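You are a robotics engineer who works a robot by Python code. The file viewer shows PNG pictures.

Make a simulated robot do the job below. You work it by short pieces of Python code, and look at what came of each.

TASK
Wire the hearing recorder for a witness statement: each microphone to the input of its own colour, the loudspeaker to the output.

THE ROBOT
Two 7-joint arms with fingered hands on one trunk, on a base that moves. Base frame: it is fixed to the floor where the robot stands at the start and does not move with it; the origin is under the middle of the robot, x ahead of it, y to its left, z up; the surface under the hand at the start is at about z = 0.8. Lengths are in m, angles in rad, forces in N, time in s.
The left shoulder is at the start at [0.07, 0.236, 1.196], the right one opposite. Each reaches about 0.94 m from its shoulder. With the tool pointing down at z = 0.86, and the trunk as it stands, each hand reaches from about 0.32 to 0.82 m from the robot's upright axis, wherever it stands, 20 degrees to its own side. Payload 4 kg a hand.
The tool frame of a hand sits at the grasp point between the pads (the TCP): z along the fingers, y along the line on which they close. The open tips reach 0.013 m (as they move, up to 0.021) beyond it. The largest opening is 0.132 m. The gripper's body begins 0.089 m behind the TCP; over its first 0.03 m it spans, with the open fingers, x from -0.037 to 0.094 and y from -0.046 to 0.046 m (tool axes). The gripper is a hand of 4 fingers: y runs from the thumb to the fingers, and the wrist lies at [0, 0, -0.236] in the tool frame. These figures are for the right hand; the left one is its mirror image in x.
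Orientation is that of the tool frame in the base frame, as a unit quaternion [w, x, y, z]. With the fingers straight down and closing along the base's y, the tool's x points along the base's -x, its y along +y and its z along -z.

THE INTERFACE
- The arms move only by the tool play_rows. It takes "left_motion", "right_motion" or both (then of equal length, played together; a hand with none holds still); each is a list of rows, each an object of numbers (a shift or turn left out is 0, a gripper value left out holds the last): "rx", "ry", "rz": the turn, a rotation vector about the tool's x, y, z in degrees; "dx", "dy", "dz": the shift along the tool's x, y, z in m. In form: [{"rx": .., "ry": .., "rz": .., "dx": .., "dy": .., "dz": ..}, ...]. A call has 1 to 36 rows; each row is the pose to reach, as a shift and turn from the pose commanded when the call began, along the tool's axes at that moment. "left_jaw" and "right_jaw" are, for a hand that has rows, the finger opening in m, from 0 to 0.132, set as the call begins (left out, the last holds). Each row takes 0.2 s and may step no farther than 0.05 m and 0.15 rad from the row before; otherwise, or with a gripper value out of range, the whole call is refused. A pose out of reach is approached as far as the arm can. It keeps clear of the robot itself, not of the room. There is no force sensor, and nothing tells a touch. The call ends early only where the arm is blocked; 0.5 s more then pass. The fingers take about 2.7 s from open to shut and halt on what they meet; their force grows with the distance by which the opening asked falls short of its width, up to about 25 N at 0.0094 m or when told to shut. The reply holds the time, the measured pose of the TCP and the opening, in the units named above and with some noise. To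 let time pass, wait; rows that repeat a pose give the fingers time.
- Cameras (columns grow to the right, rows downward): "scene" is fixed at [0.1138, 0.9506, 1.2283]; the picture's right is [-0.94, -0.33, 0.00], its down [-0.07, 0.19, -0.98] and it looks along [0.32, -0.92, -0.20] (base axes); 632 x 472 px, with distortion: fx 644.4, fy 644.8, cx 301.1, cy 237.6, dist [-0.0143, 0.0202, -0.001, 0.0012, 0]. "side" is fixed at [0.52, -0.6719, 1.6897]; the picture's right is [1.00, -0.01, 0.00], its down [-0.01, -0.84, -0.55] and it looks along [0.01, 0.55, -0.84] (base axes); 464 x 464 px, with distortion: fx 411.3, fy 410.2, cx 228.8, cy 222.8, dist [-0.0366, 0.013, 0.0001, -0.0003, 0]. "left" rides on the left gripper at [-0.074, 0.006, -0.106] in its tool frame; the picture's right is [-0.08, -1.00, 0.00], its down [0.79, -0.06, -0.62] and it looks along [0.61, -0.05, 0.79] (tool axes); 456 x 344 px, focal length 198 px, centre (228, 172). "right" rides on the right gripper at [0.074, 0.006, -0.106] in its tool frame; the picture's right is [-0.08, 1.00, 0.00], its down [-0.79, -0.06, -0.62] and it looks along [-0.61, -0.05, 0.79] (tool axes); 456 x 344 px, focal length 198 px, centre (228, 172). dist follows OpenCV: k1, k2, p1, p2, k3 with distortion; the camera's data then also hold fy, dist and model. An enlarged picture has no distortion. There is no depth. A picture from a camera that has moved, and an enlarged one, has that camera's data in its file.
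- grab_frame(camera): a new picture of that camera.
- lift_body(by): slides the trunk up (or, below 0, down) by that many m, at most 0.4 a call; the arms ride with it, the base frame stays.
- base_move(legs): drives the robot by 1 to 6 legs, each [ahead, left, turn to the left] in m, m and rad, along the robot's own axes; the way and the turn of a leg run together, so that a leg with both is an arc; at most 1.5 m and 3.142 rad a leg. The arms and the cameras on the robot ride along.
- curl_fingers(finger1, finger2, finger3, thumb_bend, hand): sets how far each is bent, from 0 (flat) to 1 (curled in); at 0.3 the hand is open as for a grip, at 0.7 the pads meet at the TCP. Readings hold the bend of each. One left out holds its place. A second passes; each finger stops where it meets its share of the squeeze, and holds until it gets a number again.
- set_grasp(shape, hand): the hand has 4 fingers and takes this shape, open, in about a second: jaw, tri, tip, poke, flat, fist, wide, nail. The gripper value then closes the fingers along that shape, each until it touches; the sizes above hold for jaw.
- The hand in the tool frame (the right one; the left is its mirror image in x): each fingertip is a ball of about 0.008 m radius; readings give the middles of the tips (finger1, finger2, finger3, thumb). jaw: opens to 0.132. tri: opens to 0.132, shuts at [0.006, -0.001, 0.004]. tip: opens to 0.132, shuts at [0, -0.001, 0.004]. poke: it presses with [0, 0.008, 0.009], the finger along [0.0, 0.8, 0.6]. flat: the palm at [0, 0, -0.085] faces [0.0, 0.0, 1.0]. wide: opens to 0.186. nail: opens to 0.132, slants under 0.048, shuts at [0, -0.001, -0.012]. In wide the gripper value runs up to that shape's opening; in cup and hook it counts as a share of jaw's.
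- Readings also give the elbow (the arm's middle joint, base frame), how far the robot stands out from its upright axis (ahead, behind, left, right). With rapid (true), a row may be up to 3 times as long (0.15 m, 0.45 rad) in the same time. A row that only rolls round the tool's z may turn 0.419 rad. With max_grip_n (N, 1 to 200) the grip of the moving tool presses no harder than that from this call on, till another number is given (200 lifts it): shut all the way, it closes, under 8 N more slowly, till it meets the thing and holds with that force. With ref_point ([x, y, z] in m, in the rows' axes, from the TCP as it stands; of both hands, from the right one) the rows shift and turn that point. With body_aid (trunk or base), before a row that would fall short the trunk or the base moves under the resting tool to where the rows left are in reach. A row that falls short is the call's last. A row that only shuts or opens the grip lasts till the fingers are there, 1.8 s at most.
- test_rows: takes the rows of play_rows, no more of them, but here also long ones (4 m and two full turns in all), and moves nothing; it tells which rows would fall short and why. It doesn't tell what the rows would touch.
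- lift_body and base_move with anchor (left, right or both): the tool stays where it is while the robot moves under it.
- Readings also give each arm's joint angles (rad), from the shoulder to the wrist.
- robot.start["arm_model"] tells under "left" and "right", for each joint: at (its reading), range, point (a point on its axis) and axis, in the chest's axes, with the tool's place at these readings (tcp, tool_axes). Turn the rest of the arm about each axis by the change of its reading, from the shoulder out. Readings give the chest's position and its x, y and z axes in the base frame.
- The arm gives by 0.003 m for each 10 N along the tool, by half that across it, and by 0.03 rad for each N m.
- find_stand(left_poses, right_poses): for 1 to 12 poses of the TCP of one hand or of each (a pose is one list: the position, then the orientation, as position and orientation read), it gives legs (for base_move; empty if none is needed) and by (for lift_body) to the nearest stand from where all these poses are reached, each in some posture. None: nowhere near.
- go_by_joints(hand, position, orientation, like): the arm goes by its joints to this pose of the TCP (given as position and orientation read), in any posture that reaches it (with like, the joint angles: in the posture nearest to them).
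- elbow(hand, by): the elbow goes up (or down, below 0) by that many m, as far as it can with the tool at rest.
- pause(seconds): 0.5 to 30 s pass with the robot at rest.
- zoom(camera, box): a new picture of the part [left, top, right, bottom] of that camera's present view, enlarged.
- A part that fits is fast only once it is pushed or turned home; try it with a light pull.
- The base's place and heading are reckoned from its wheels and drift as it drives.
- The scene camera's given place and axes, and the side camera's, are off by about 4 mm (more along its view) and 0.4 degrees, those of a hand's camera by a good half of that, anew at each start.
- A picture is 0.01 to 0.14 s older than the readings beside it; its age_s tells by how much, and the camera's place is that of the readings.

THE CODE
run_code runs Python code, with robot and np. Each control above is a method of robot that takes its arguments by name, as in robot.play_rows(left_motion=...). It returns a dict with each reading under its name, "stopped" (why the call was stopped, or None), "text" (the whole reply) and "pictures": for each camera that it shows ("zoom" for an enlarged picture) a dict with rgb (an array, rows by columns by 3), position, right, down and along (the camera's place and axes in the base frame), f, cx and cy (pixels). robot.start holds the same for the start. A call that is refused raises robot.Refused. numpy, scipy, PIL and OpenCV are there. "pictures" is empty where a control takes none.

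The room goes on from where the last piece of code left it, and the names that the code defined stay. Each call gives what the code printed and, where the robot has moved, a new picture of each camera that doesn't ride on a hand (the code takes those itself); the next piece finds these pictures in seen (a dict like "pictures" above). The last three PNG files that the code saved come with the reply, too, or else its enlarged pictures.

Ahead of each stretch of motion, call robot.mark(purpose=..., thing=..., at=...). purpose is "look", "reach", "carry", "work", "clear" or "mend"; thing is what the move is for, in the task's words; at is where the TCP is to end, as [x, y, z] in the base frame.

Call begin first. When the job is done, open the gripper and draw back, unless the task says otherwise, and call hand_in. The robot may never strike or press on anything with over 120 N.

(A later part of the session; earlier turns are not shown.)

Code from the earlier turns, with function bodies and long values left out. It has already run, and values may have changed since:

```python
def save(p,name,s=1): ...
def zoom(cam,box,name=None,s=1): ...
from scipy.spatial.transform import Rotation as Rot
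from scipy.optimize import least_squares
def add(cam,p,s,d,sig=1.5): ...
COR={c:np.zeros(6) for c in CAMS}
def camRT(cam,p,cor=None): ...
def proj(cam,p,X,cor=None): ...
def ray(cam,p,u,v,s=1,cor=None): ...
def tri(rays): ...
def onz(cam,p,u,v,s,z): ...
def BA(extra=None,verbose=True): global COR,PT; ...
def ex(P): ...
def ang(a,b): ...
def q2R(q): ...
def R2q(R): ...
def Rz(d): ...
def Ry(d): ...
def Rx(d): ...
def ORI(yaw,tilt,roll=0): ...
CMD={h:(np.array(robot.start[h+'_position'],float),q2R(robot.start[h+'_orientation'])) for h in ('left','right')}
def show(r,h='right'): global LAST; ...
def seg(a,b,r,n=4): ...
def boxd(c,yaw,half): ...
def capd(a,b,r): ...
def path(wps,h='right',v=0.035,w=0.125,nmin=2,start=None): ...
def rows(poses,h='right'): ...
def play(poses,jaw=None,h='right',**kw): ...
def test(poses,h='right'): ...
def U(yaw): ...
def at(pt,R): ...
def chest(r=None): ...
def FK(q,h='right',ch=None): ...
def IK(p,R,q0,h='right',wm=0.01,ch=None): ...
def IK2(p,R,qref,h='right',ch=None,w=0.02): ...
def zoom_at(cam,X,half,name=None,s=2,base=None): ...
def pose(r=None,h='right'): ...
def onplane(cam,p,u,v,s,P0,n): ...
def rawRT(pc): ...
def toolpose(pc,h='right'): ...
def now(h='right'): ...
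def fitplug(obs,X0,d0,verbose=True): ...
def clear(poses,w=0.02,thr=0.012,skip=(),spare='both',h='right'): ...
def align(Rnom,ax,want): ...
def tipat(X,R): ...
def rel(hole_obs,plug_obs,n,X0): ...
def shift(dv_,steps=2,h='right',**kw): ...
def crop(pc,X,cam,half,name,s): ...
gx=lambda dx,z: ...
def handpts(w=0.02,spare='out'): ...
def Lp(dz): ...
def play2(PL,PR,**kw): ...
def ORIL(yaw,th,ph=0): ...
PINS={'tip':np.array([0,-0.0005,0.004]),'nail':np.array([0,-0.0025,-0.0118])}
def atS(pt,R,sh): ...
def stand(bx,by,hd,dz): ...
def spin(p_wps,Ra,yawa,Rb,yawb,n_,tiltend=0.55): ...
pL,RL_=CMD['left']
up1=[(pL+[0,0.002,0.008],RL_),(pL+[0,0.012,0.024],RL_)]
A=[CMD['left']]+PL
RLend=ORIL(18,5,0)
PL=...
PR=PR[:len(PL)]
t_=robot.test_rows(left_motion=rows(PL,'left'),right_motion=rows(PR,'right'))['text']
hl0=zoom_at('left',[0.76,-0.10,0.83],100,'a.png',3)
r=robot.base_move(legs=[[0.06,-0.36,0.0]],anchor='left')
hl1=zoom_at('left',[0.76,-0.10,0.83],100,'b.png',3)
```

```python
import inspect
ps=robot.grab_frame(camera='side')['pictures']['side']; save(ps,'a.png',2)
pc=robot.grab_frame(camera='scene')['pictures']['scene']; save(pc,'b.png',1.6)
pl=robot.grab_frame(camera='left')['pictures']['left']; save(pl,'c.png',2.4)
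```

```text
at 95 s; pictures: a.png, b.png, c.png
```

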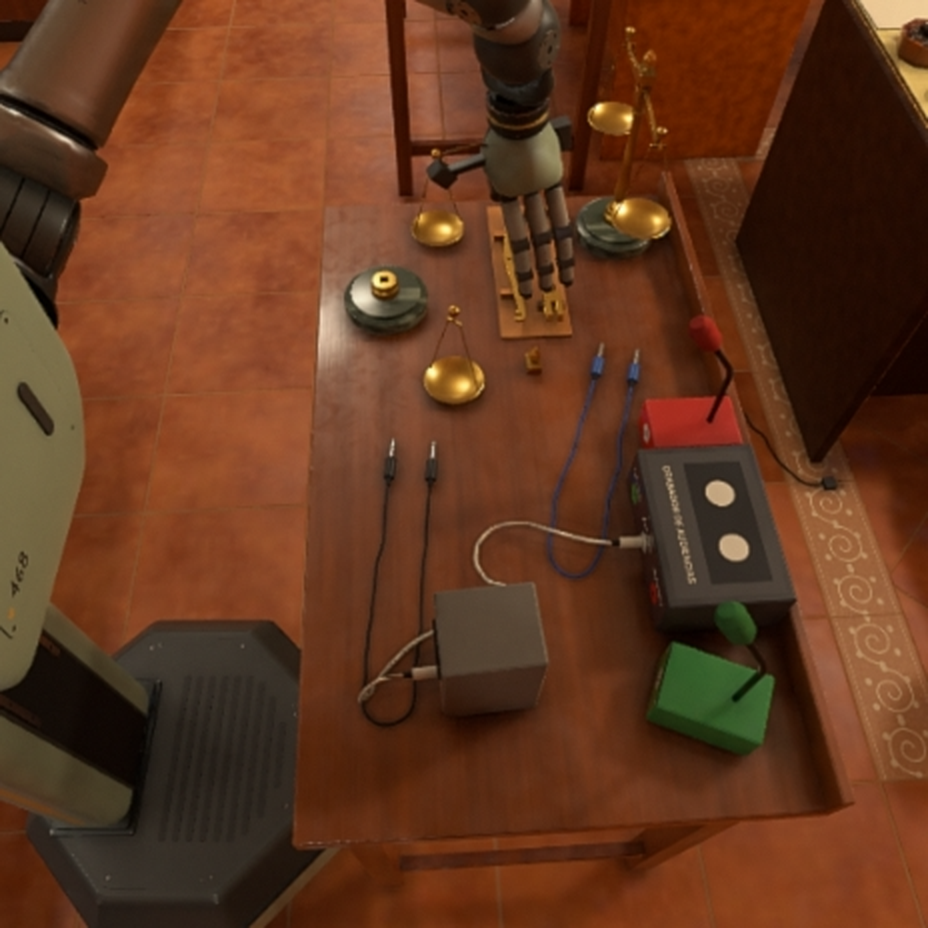

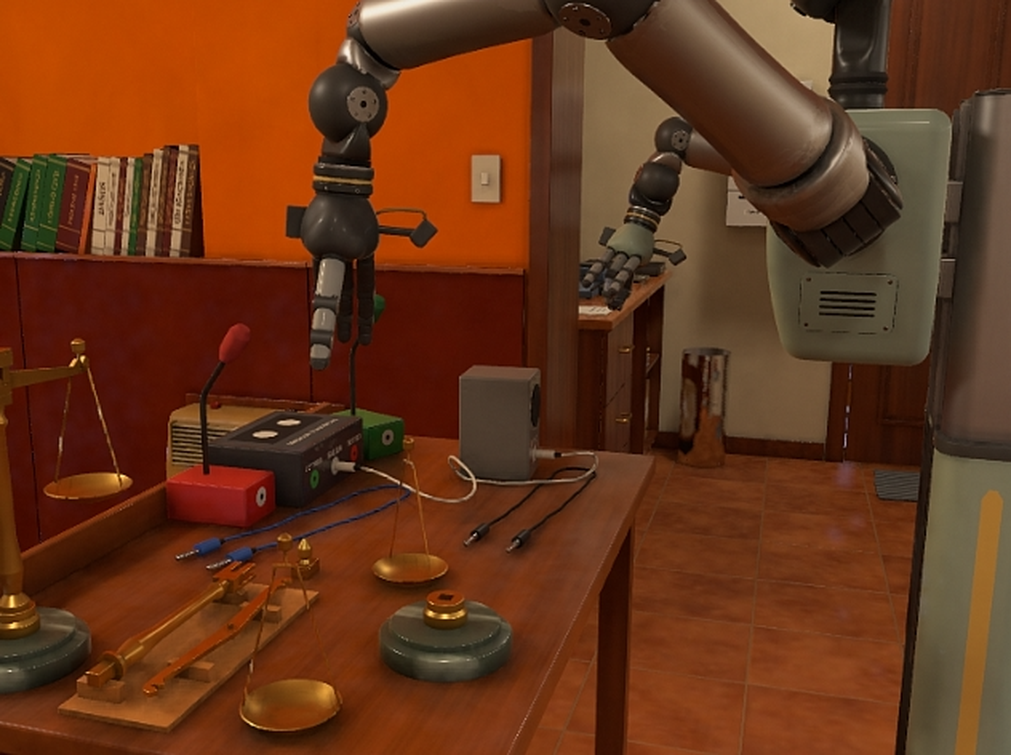

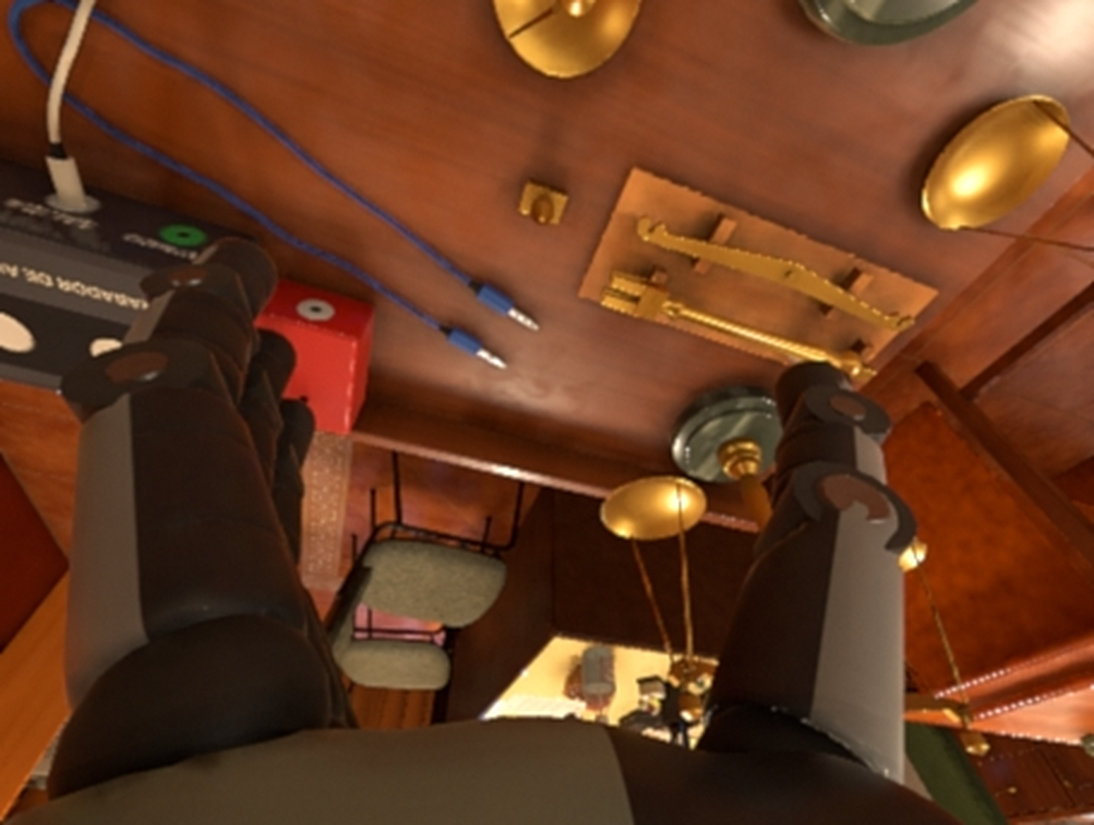

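```python
LAST=r
CMD['left']=pose(r,'left'); CMD['right']=pose(r,'right')
o0=dict(rG=(279,319),mR=(658,533),bNt=(1291,585),bFt=(1201,696),bNb=(1097,458),bFb=(1013,583))
o1=dict(rG=(277,328),mR=(654,540),bNt=(1285,593),bFt=(1195,702),bNb=(1090,467),bFb=(1007,591))
for nm,pc_,o in (('before',hl0,o0),('after',hl1,o1)):
    print(nm,toolpose(pc_,'left')[0])
    for k,(u,v) in o.items(): print('  ',k,((onz('left',pc_,u,v,3,PT[k][2])-PT[k])*1e3).round(2))
# several new pictures to average the reading noise
P_=[];
for i in range(6):
    pc_=robot.grab_frame(camera='left')['pictures']['left']; a,B=toolpose(pc_,'left'); P_.append(np.r_[a,Rot.from_matrix(B@CMD['left'][1].T).as_rotvec(degrees=True)])
print(np.array(P_).round(4))
```

```text
before [0.6014 0.0198 1.0505]
   rG [ 2.14 -2.29  0.  ]
   mR [ 2.17 -2.54  0.  ]
   bNt [ 3.42 -5.7   0.  ]
   bFt [ 2.44 -3.25  0.  ]
   bNb [ 4.18 -4.57  0.  ]
   bFb [ 2.47 -2.11  0.  ]
after [0.6019 0.0169 1.0515]
   rG [ 3.28 -3.41  0.  ]
   mR [ 3.57 -3.45  0.  ]
   bNt [ 5.9  -5.56  0.  ]
   bFt [ 4.54 -3.43  0.  ]
   bNb [ 6.57 -5.19  0.  ]
   bFb [ 4.79 -2.62  0.  ]
[[ 0.6019  0.0169  1.0515  0.0817 -0.0821 -0.2333]
 [ 0.6019  0.0169  1.0515  0.0817 -0.0821 -0.2333]
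 [ 0.6019  0.0169  1.0515  0.0817 -0.0821 -0.2333]
 [ 0.6019  0.0169  1.0515  0.0817 -0.0821 -0.2333]
 [ 0.6019  0.0169  1.0515  0.0817 -0.0821 -0.2333]
 [ 0.6019  0.0169  1.0515  0.0817 -0.0821 -0.2333]]
at 95 s; pictures: none, as the robot has not moved
```

```python
def fcor(x):
    c={'left':x[:6]}; off=np.r_[x[6:8],0]; rr=[]
    for k,(u,v) in o0.items(): rr+=list((proj('left',hl0,PT[k],c)*3-[u,v])/4)
    for k,(u,v) in o1.items(): rr+=list((proj('left',hl1,PT[k]+off,c)*3-[u,v])/4)
    rr+=list((x[:6]-COR['left'])/np.array([.0018,.0018,.003,.003,.003,.003])); rr+=list(x[6:]/0.005)
    return np.array(rr)
s=least_squares(fcor,np.r_[COR['left'],0,0],x_scale=1e-3); print(s.x.round(4),s.fun.round(1))
CL_old=COR['left'].copy(); CL_new=s.x[:6]; OFF=np.r_[s.x[6:],0]
SHAPE='tip'; PIN=PINS['tip']
d=U(74.2); sd=np.array([d[1],-d[0],0])
g=PT['bFt']-d*(0.0283+0.017)+OFF; print('pinch on axis',g)
for offx,w in ((0,0.026),(-0.004,0.028),(-0.008,0.032)):
    for tilt in (10,13,16):
        Rg=ORIL(74,tilt,-1.5); pg=atS(g+sd*offx+[0,0,0.004],Rg,'tip')
        print(offx,tilt,clear([pg],w=w,thr=0.015,skip=('table',),h='left'))
```

```text
[ 0.004  -0.0003 -0.0011  0.0007  0.0026  0.0011  0.002  -0.0009] [-0.2  0.1 -0.4  0.1  1.7  0.3 -0.4  0.1  1.4 -0.5 -1.1 -0.1  0.2  1.  -0.4  0.5  1.1 -0.3 -0.9 -0.1  1.3 -0.9 -1.3 -0.5  1.9 -0.1 -1.   0.3  1.1 -0.3  0.4
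 -0.2]
pinch on axis [0.7691 0.0091 0.807 ]
0 10 {('f1', 'rm'): (0.0075, 0), ('f1', 'lip'): (0.0085, 0), ('f3', 'lip'): (-0.0064, 0), ('wrist', 'rhead'): (0.0148, 0)}
0 13 {('f1', 'rm'): (0.0061, 0), ('f1', 'lip'): (0.0087, 0), ('f3', 'lip'): (-0.0061, 0), ('wrist', 'rhead'): (0.0049, 0)}
0 16 {('f1', 'rm'): (0.0047, 0), ('f1', 'lip'): (0.0089, 0), ('f3', 'lip'): (-0.0058, 0), ('wrist', 'rhead'): (-0.004, 0)}
-0.004 10 {('f1', 'rm'): (0.0087, 0), ('f1', 'lip'): (0.0123, 0), ('f3', 'lip'): (-0.0026, 0)}
-0.004 13 {('f1', 'rm'): (0.0073, 0), ('f1', 'lip'): (0.0125, 0), ('f3', 'lip'): (-0.0023, 0), ('wrist', 'rhead'): (0.0075, 0)}
-0.004 16 {('f1', 'rm'): (0.006, 0), ('f1', 'lip'): (0.0127, 0), ('f3', 'lip'): (-0.002, 0), ('wrist', 'rhead'): (-0.001, 0)}
-0.008 10 {('f1', 'rm'): (0.01, 0), ('f3', 'lip'): (0.0012, 0)}
-0.008 13 {('f1', 'rm'): (0.0086, 0), ('f3', 'lip'): (0.0015, 0), ('wrist', 'rhead'): (0.0103, 0)}
-0.008 16 {('f1', 'rm'): (0.0072, 0), ('f3', 'lip'): (0.0018, 0), ('wrist', 'rhead'): (0.0022, 0)}
at 95 s; pictures: none, as the robot has not moved
```

```python
g=PT['bFt']-d*(0.0283+0.019)+OFF
Rg=ORIL(74,12,-1.5); pg=atS(g+sd*-0.006+[0,0,0.004],Rg,'tip')
hov=(pg[0]+[-0.002,0,0.028],Rg)
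P=path([(np.array([0.69,0.02,0.96]),ORIL(50,9,-1)),(hov[0]+[-0.012,0,0.035],ORIL(71,12,-1.5)),hov],h='left',v=0.04,w=0.135)
print(len(P),clear(P,w=0.03,thr=0.02,skip=(),h='left')); test(P,'left')
robot.mark(purpose='reach',thing='far plug of the blue lead',at=[float(x) for x in pg[0]])
r=robot.set_grasp(shape='tip',hand='left'); show(r,'left')
r=play(P,jaw=0.030,h='left',max_grip_n=15)
a,B,pl=now('left')
h1=zoom('left',[171,110,281,193],'a.png',2.4); 
X=g.copy(); s1=crop(zoom_at('scene',X,53),X,'scene',200,'b.png',3); d1=zoom_at('side',X,50,'c.png',2)
```

```text
10 {('f1', 'rm'): (0.0086, 9), ('f1', 'lip'): (0.0171, 9), ('f3', 'lip'): (0.008, 9)}
every row is in reach
left fingertips at the last pose, as now bent (base frame): [[0.825, -0.033, 0.833], [0.832, -0.011, 0.837], [0.838, 0.01, 0.842], [0.688, 0.03, 0.842]]
t 95.9 stopped None pos [0.6013 0.0178 1.0502] err mm [ 0.4  0.4 -0.5] rot err deg [0. 0. 0.] w 0.1311
 bend [0.03, 0.3, 0.03, 0.25] tips [[-0.0233, 0.1006, -0.0103], [-0.0004, 0.0738, 0.0047], [0.0238, 0.1005, -0.0099], [0.0, -0.0757, 0.0038]] 
 q [2.466, 0.845, -2.395, 1.714, -1.358, 0.454, 1.012] elbow [0.3059, 0.1172, 1.3799] chest [0.0647, -0.3644, 1.201]
t 99.1 stopped None pos [0.7602 0.01   0.8443] err mm [-0.9   2.18  1.37] rot err deg [ 0.07 -0.14 -0.05] w 0.0298
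 bend [0.03, 0.61, 0.03, 0.6] tips [[-0.0234, 0.1004, -0.0097], [0.0004, 0.023, 0.005], [0.0231, 0.0996, -0.0105], [0.0004, -0.0256, 0.0035]] 
 q [1.723, 0.339, -2.351, 0.791, -1.187, 0.4, 1.791] elbow [0.4665, -0.0356, 1.2302] chest [0.0655, -0.3645, 1.1977]
now [0.7608 0.0098 0.8438] err [-0.31  1.98  0.9 ] [ 0.02 -0.21 -0.01]
at 99 s; pictures: scene, side, a.png, b.png, c.png
```

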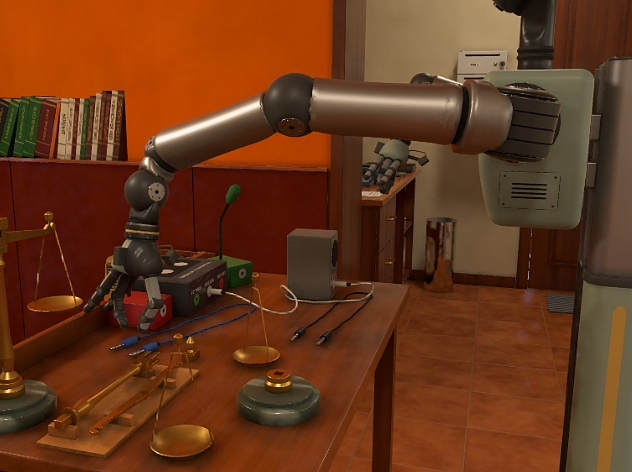

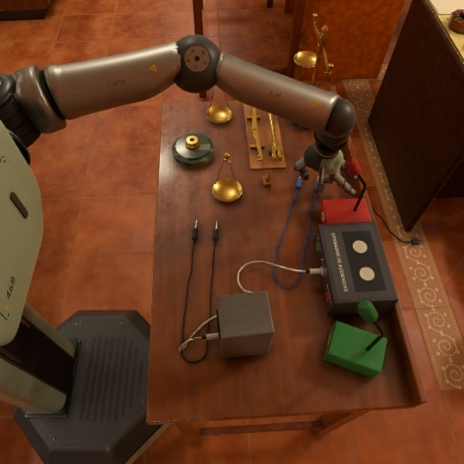

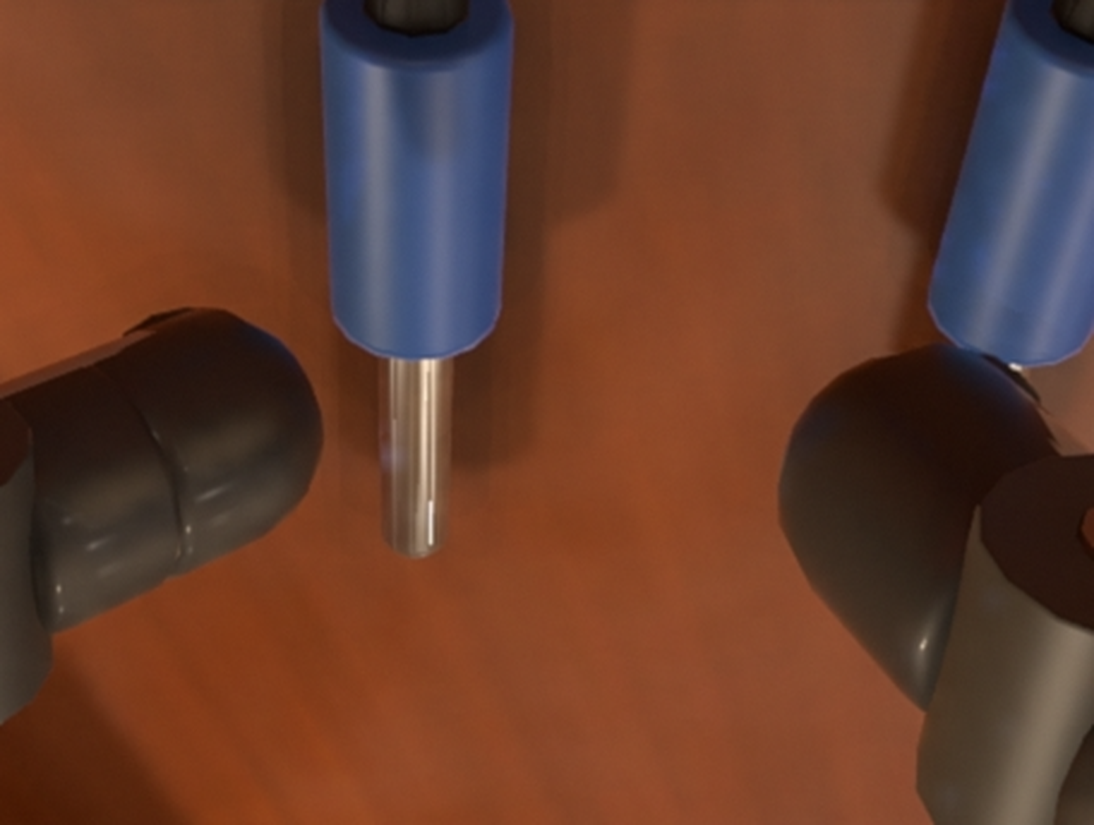

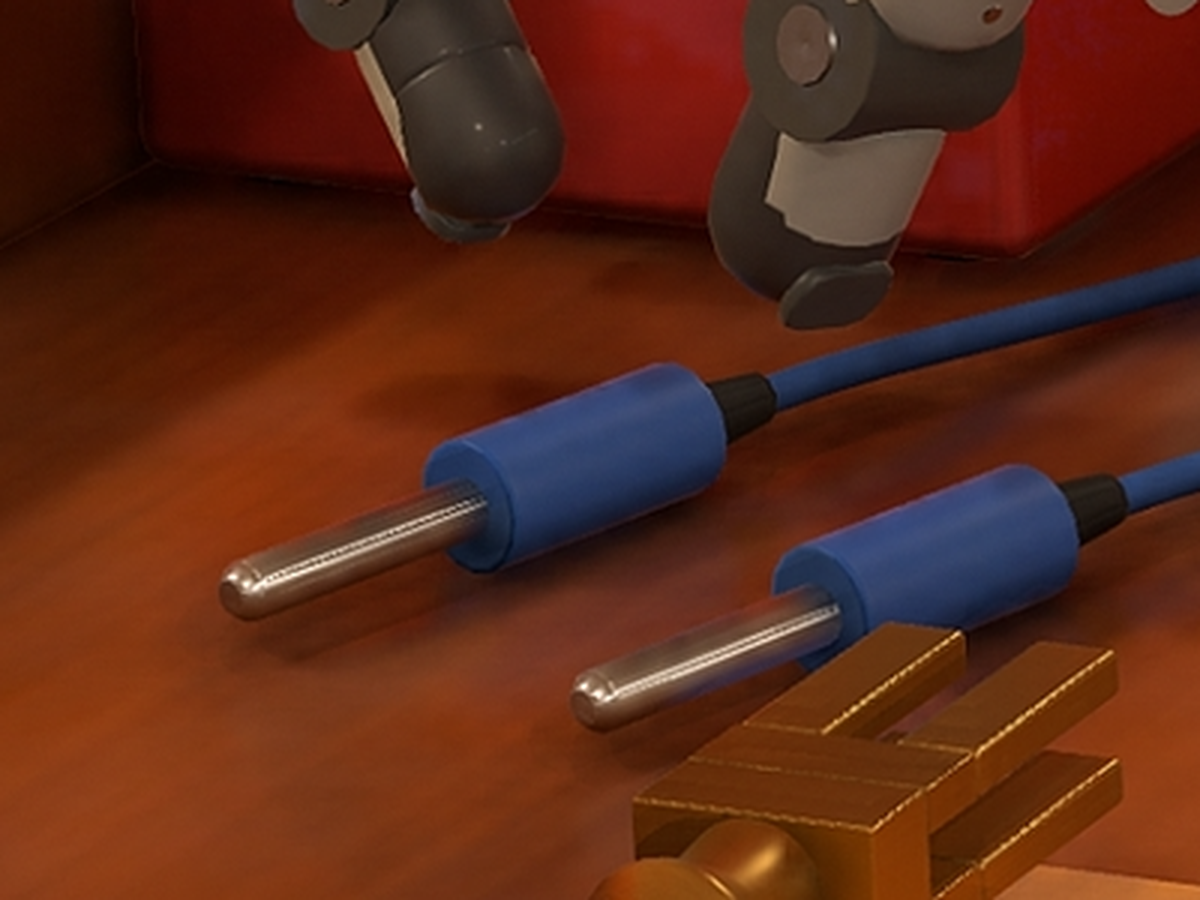

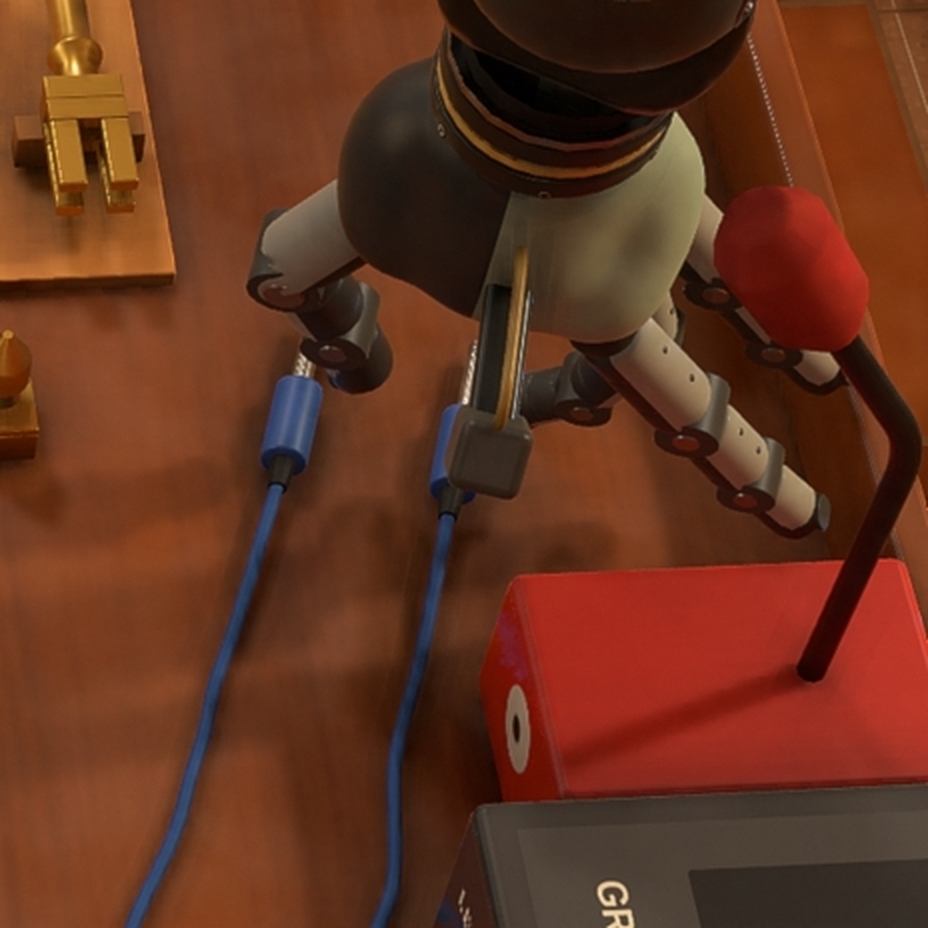

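```python
a1,B1=toolpose(h1,'left')
for cn,cc in (('old',CL_old),('new',CL_new),('zero',np.zeros(6))):
    c={'left':cc}
    f2=a1+B1@np.array([0.0003,0.023,0.005]); th=a1+B1@np.array([0.0002,-0.0256,0.0037])
    t_,_=ray('left',h1,0,0,1,c); sc=h1['f']*2.4/np.linalg.norm(f2-t_)
    print(cn,'f2',(proj('left',h1,f2,c)*2.4).round(0),'r8',round(sc*0.008),'th',(proj('left',h1,th,c)*2.4).round(0))
    for nm,(u,v) in dict(rear=(417,3),front=(416,306),tip=(416,537)).items():
        t_,dd=ray('left',h1,u,v,2.4,c); X=t_+dd*(0.8069-t_[2])/dd[2]; e=X-(a1+B1@PINS['tip']); print('  ',nm,X.round(4),'along',round(e@d*1e3,1),'side(+x)',round(e@sd*1e3,1))
for nm,X in dict(f2=f2,th=th).items(): print(nm,(proj('scene',s1,X)*3).round(0),(proj('side',d1,X)*2).round(0))
print('scene tip',onz('scene',s1,238,591,3,0.8069),'front',onz('scene',s1,468,507,3,0.8069))
print('lip foot',onz('scene',s1,0,247,3,0.7998),onz('scene',s1,150,162,3,0.7998))
f3=a1+B1@np.array([0.0233,0.1,-0.0103]); print('f3',f3,(proj('side',d1,f3)*2).round(0))
X=f3; s2=crop(zoom_at('scene',X,53),X,'scene',200,'b.png',3); print((proj('scene',s2,f3)*3).round(0))
```

```text
old f2 [209. 447.] r8 119 th [939. 503.]
   rear [ 0.7676 -0.0051  0.8069] along -13.3 side(+x) 11.2
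   front [0.7751 0.0224 0.8069] along 15.1 side(+x) 10.9
   tip [0.7824 0.0498 0.8069] along 43.6 side(+x) 10.5
new f2 [161. 456.] r8 116 th [875. 511.]
   rear [ 0.7638 -0.0059  0.8069] along -15.1 side(+x) 7.7
   front [0.7712 0.022  0.8069] along 13.7 side(+x) 7.3
   tip [0.7786 0.0498 0.8069] along 42.5 side(+x) 6.8
zero f2 [223. 448.] r8 117 th [942. 504.]
   rear [ 0.7682 -0.0059  0.8069] along -13.9 side(+x) 12.0
   front [0.7757 0.0219 0.8069] along 14.9 side(+x) 11.7
   tip [0.7831 0.0496 0.8069] along 43.6 side(+x) 11.2
f2 [475. 133.] [535. 404.]
th [800. 204.] [368. 364.]
scene tip [0.7802 0.0519 0.8069] front [0.7721 0.0249 0.8069]
lip foot [ 0.8761 -0.0395  0.7998] [ 0.8776 -0.0683  0.7998]
f3 [0.8629 0.002  0.8565] [832. 370.]
[600. 450.]
at 99 s; pictures: b.png
```

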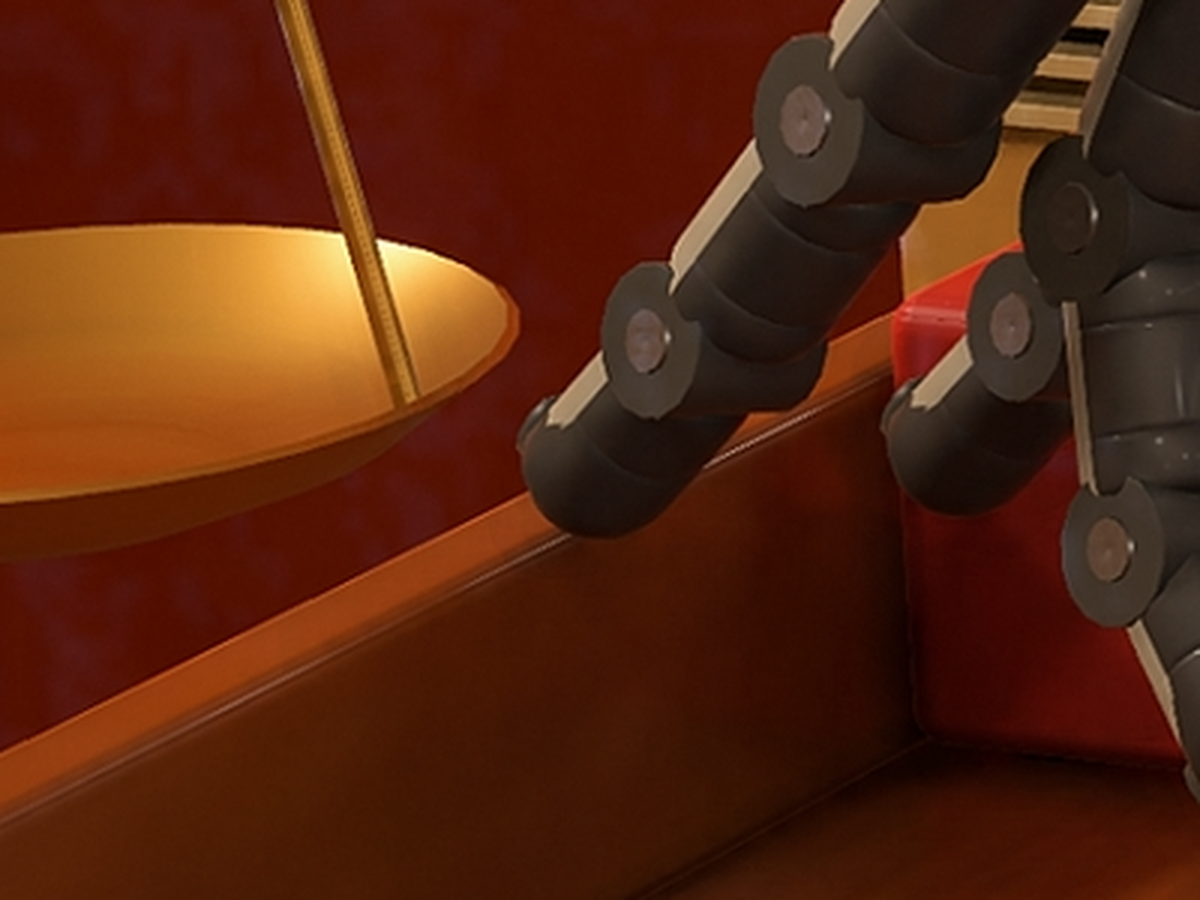

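```python
COR['left']=CL_old
cur=a1.copy()
tgt=cur+0.004*sd-0.0032*d; tgt[2]=0.8150
print(tgt, CMD['left'][0])
P=path([(np.r_[tgt[:2]-0.001*sd[:2],0.829],Rg),(tgt,Rg)],h='left',v=0.008)
print(len(P))
r=play(P,h='left')
a,B,pl=now('left')
h2=zoom('left',[171,110,281,193],'a.png',2.4); 
X=g.copy(); s2=crop(zoom_at('scene',X,53),X,'scene',200,'b.png',3); d2=zoom_at('side',X+[0.04,0,0],50,'c.png',2)
```

```text
[0.7638 0.0056 0.815 ] [0.7611 0.0078 0.8429]
5
t 100.6 stopped None pos [0.7672 0.0055 0.829 ] err mm [ 3.43 -0.13 14.  ] rot err deg [-0.26 -4.29 -0.09] w 0.0298
 bend [0.03, 0.61, 0.05, 0.6] tips [[-0.0232, 0.0991, -0.009], [0.0004, 0.023, 0.005], [0.0235, 0.0969, -0.008], [0.0004, -0.0256, 0.0035]] 
 q [1.656, 0.386, -2.206, 0.794, -1.168, 0.243, 1.775] elbow [0.4628, -0.0237, 1.2104] chest [0.0585, -0.3661, 1.1998]
now [0.7677 0.0061 0.8285] err [ 3.93  0.52 13.54] [-0.42 -4.47 -0.18]
at 101 s; pictures: scene, side, a.png, b.png, c.png
```

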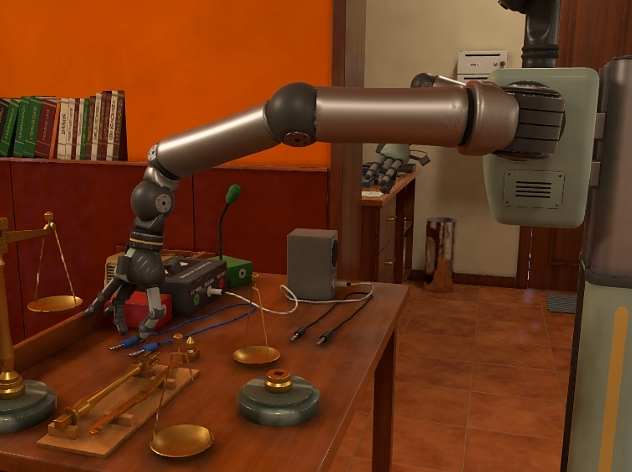

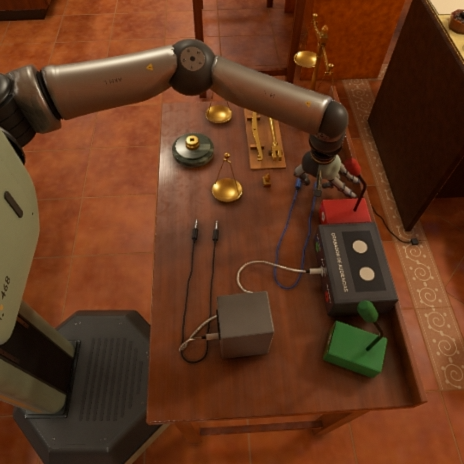

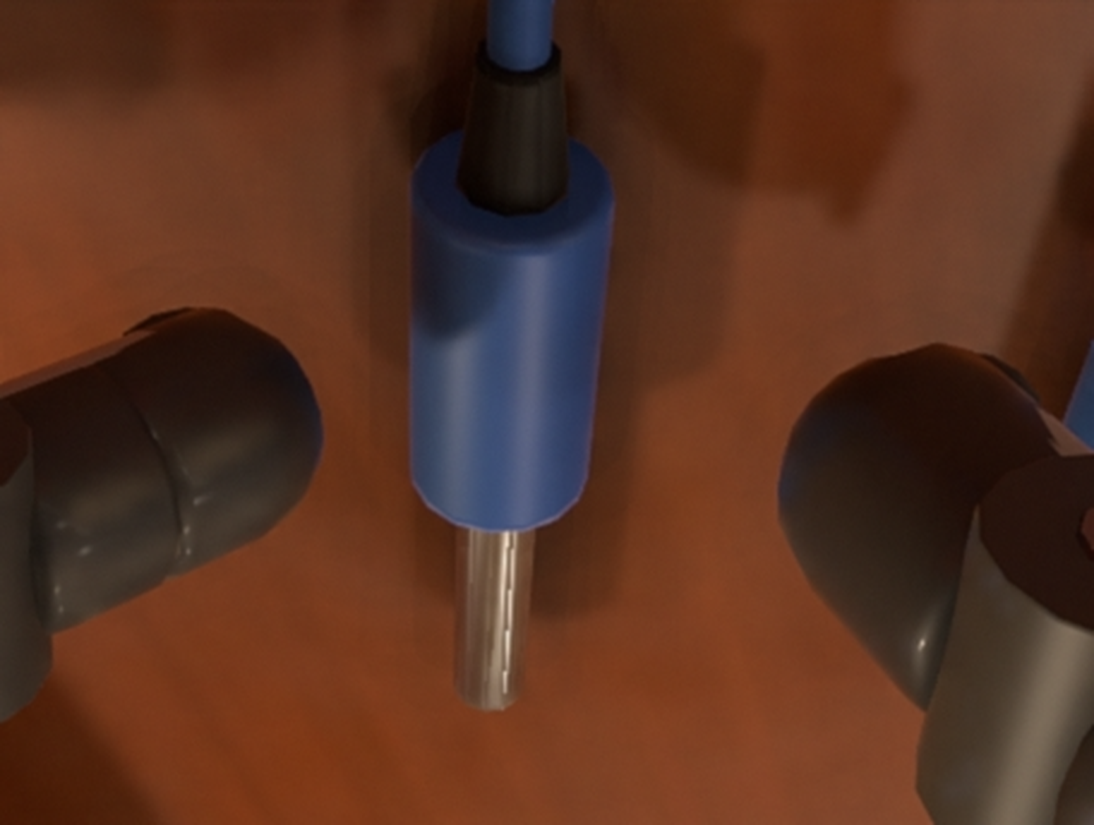

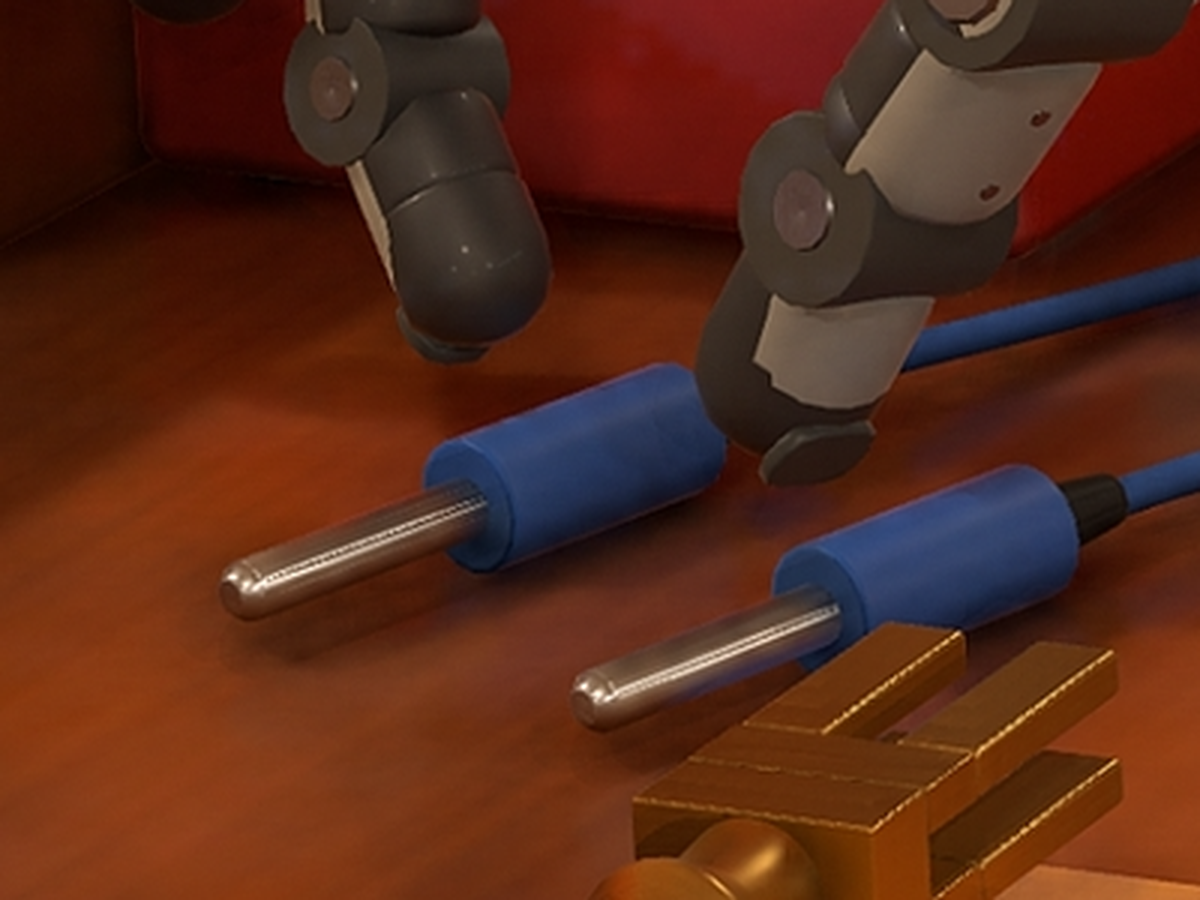

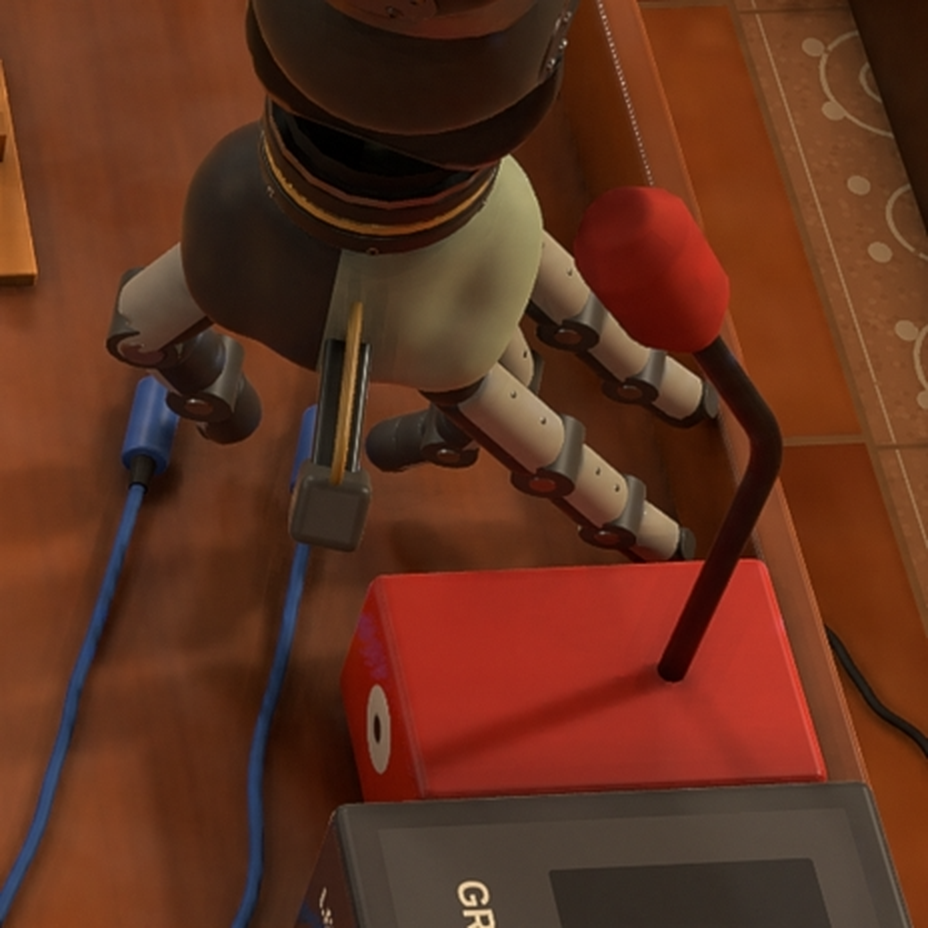

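```python
f3=a+B@np.array([0.0235,0.0969,-0.008]); print('f3',f3)
X=f3; s3=crop(zoom_at('scene',X,53),X,'scene',200,'b.png',3); print((proj('scene',s3,f3)*3).round(0))
d3=zoom_at('side',X,39,'c.png',2); print((proj('side',d3,f3)*2).round(0))
print(r['text'])
```

```text
f3 [ 0.8659 -0.0004  0.8465]
[602. 450.]
[451. 465.]
time: 100.6
left_position: [0.7672, 0.0055, 0.829]
left_orientation: [-0.049, 0.792, 0.599, 0.104]
left_width: 0.0298
left_shape: tip
left_bend: [0.03, 0.61, 0.05, 0.6]
left_fingertips: [[-0.0232, 0.0991, -0.009], [0.0004, 0.023, 0.005], [0.0235, 0.0969, -0.008], [0.0004, -0.0256, 0.0035]]
left_joint angles: [1.656, 0.386, -2.206, 0.794, -1.168, 0.243, 1.775]
left_elbow: [0.4628, -0.0237, 1.2104]
right_position: [0.4883, -0.7938, 0.9906]
right_orientation: [0.13, 0.022, 0.976, 0.174]
right_width: 0.0248
right_shape: nail
right_bend: [0.02, 0.68, 0.01, 0.52]
right_fingertips: [[0.0233, 0.1023, -0.0125], [0.0008, 0.0205, -0.0102], [-0.0225, 0.1033, -0.0118], [0.0002, -0.0209, -0.0126]]
right_joint angles: [1.7, 1.644, -1.429, 2.021, -1.431, 0.319, 0.492]
right_elbow: [0.1343, -0.9508, 1.2086]
left joints allow a turn about the tool's z of: [4.887, -1.92]
trunk travel left (down, up): [-0.679, 0.261]
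robot x, y, heading: [0.0572, -0.365, 0.004]
stands out: [0.817, 0.288, 0.419, 0.653]
chest position: [0.0585, -0.3661, 1.1998]
chest axes: [[1.0, -0.0004, 0.0024], [0.0004, 1.0, 0.0023], [-0.0024, -0.0023, 1.0]]
at 101 s; pictures: b.png, c.png
```

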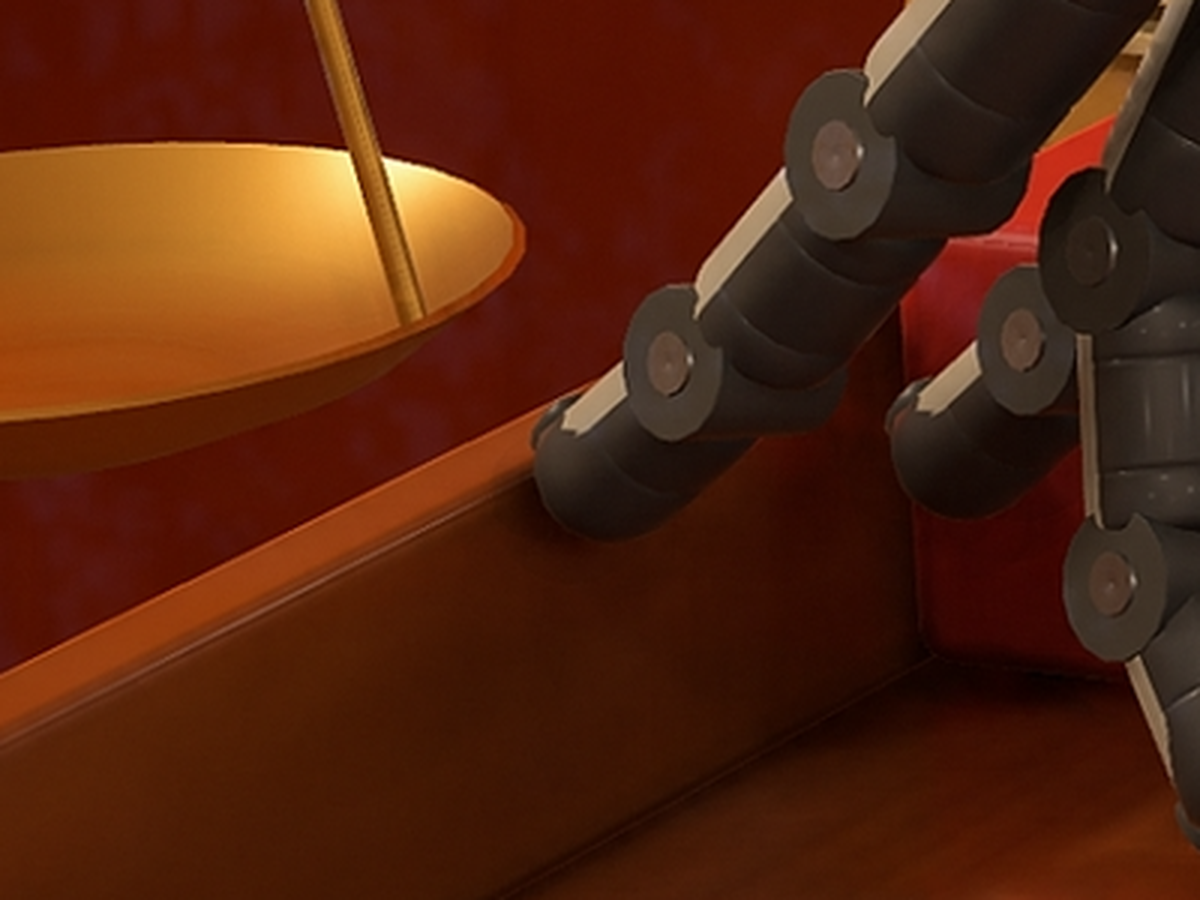

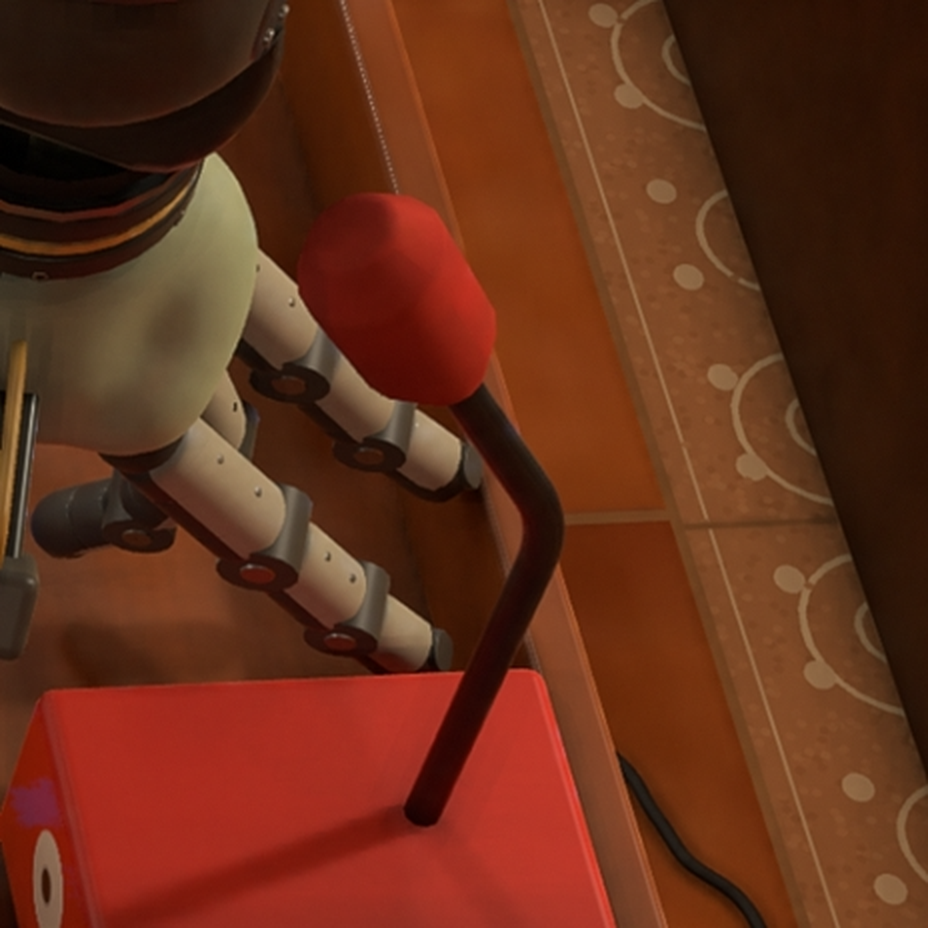

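```python
robot.mark(purpose='mend',thing='far plug of the blue lead',at=[0.765,0.005,0.815])
up=np.array([0.7610,0.0060,0.838])
r=play(path([(up,Rg)],h='left',v=0.012),h='left')
r=robot.curl_fingers(finger3=0.2,hand='left'); show(r,'left')
a,B,pl=now('left')
f3=a+B@np.array(r['left_fingertips'][2]); print('f3',f3)
h2=zoom('left',[171,110,281,193],'a.png',2.4); a1,B1=toolpose(h2,'left')
X=f3; s3=crop(zoom_at('scene',X,53),X,'scene',200,'b.png',3)
```

```text
t 102.4 stopped None pos [0.7601 0.0074 0.8395] err mm [-0.9  1.4  1.5] rot err deg [ 0.   -0.03 -0.2 ] w 0.0298
 bend [0.03, 0.61, 0.01, 0.6] tips [[-0.0232, 0.0991, -0.009], [0.0004, 0.023, 0.005], [0.0232, 0.1013, -0.0122], [0.0004, -0.0256, 0.0035]] 
 q [1.674, 0.34, -2.25, 0.733, -1.244, 0.33, 1.73] elbow [0.4665, -0.0368, 1.2145] chest [0.0654, -0.3644, 1.2012]
t 103.6 stopped None pos [0.7602 0.0075 0.8393] err mm [-0.8  1.5  1.3] rot err deg [ 0.07 -0.14 -0.05] w 0.112
 bend [0.04, 0.61, 0.13, 0.6] tips [[-0.0232, 0.0991, -0.009], [0.0004, 0.023, 0.005], [0.0228, 0.089, -0.0017], [0.0004, -0.0256, 0.0035]] 
 q [1.674, 0.34, -2.25, 0.733, -1.243, 0.33, 1.73] elbow [0.4665, -0.0368, 1.2145] chest [0.0655, -0.3645, 1.2012]
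now [0.7606 0.0069 0.8387] err [-0.39  0.91  0.67] [ 0.05 -0.18 -0.11]
f3 [0.8523 0.0033 0.843 ]
at 104 s; pictures: scene, side, a.png, b.png
```

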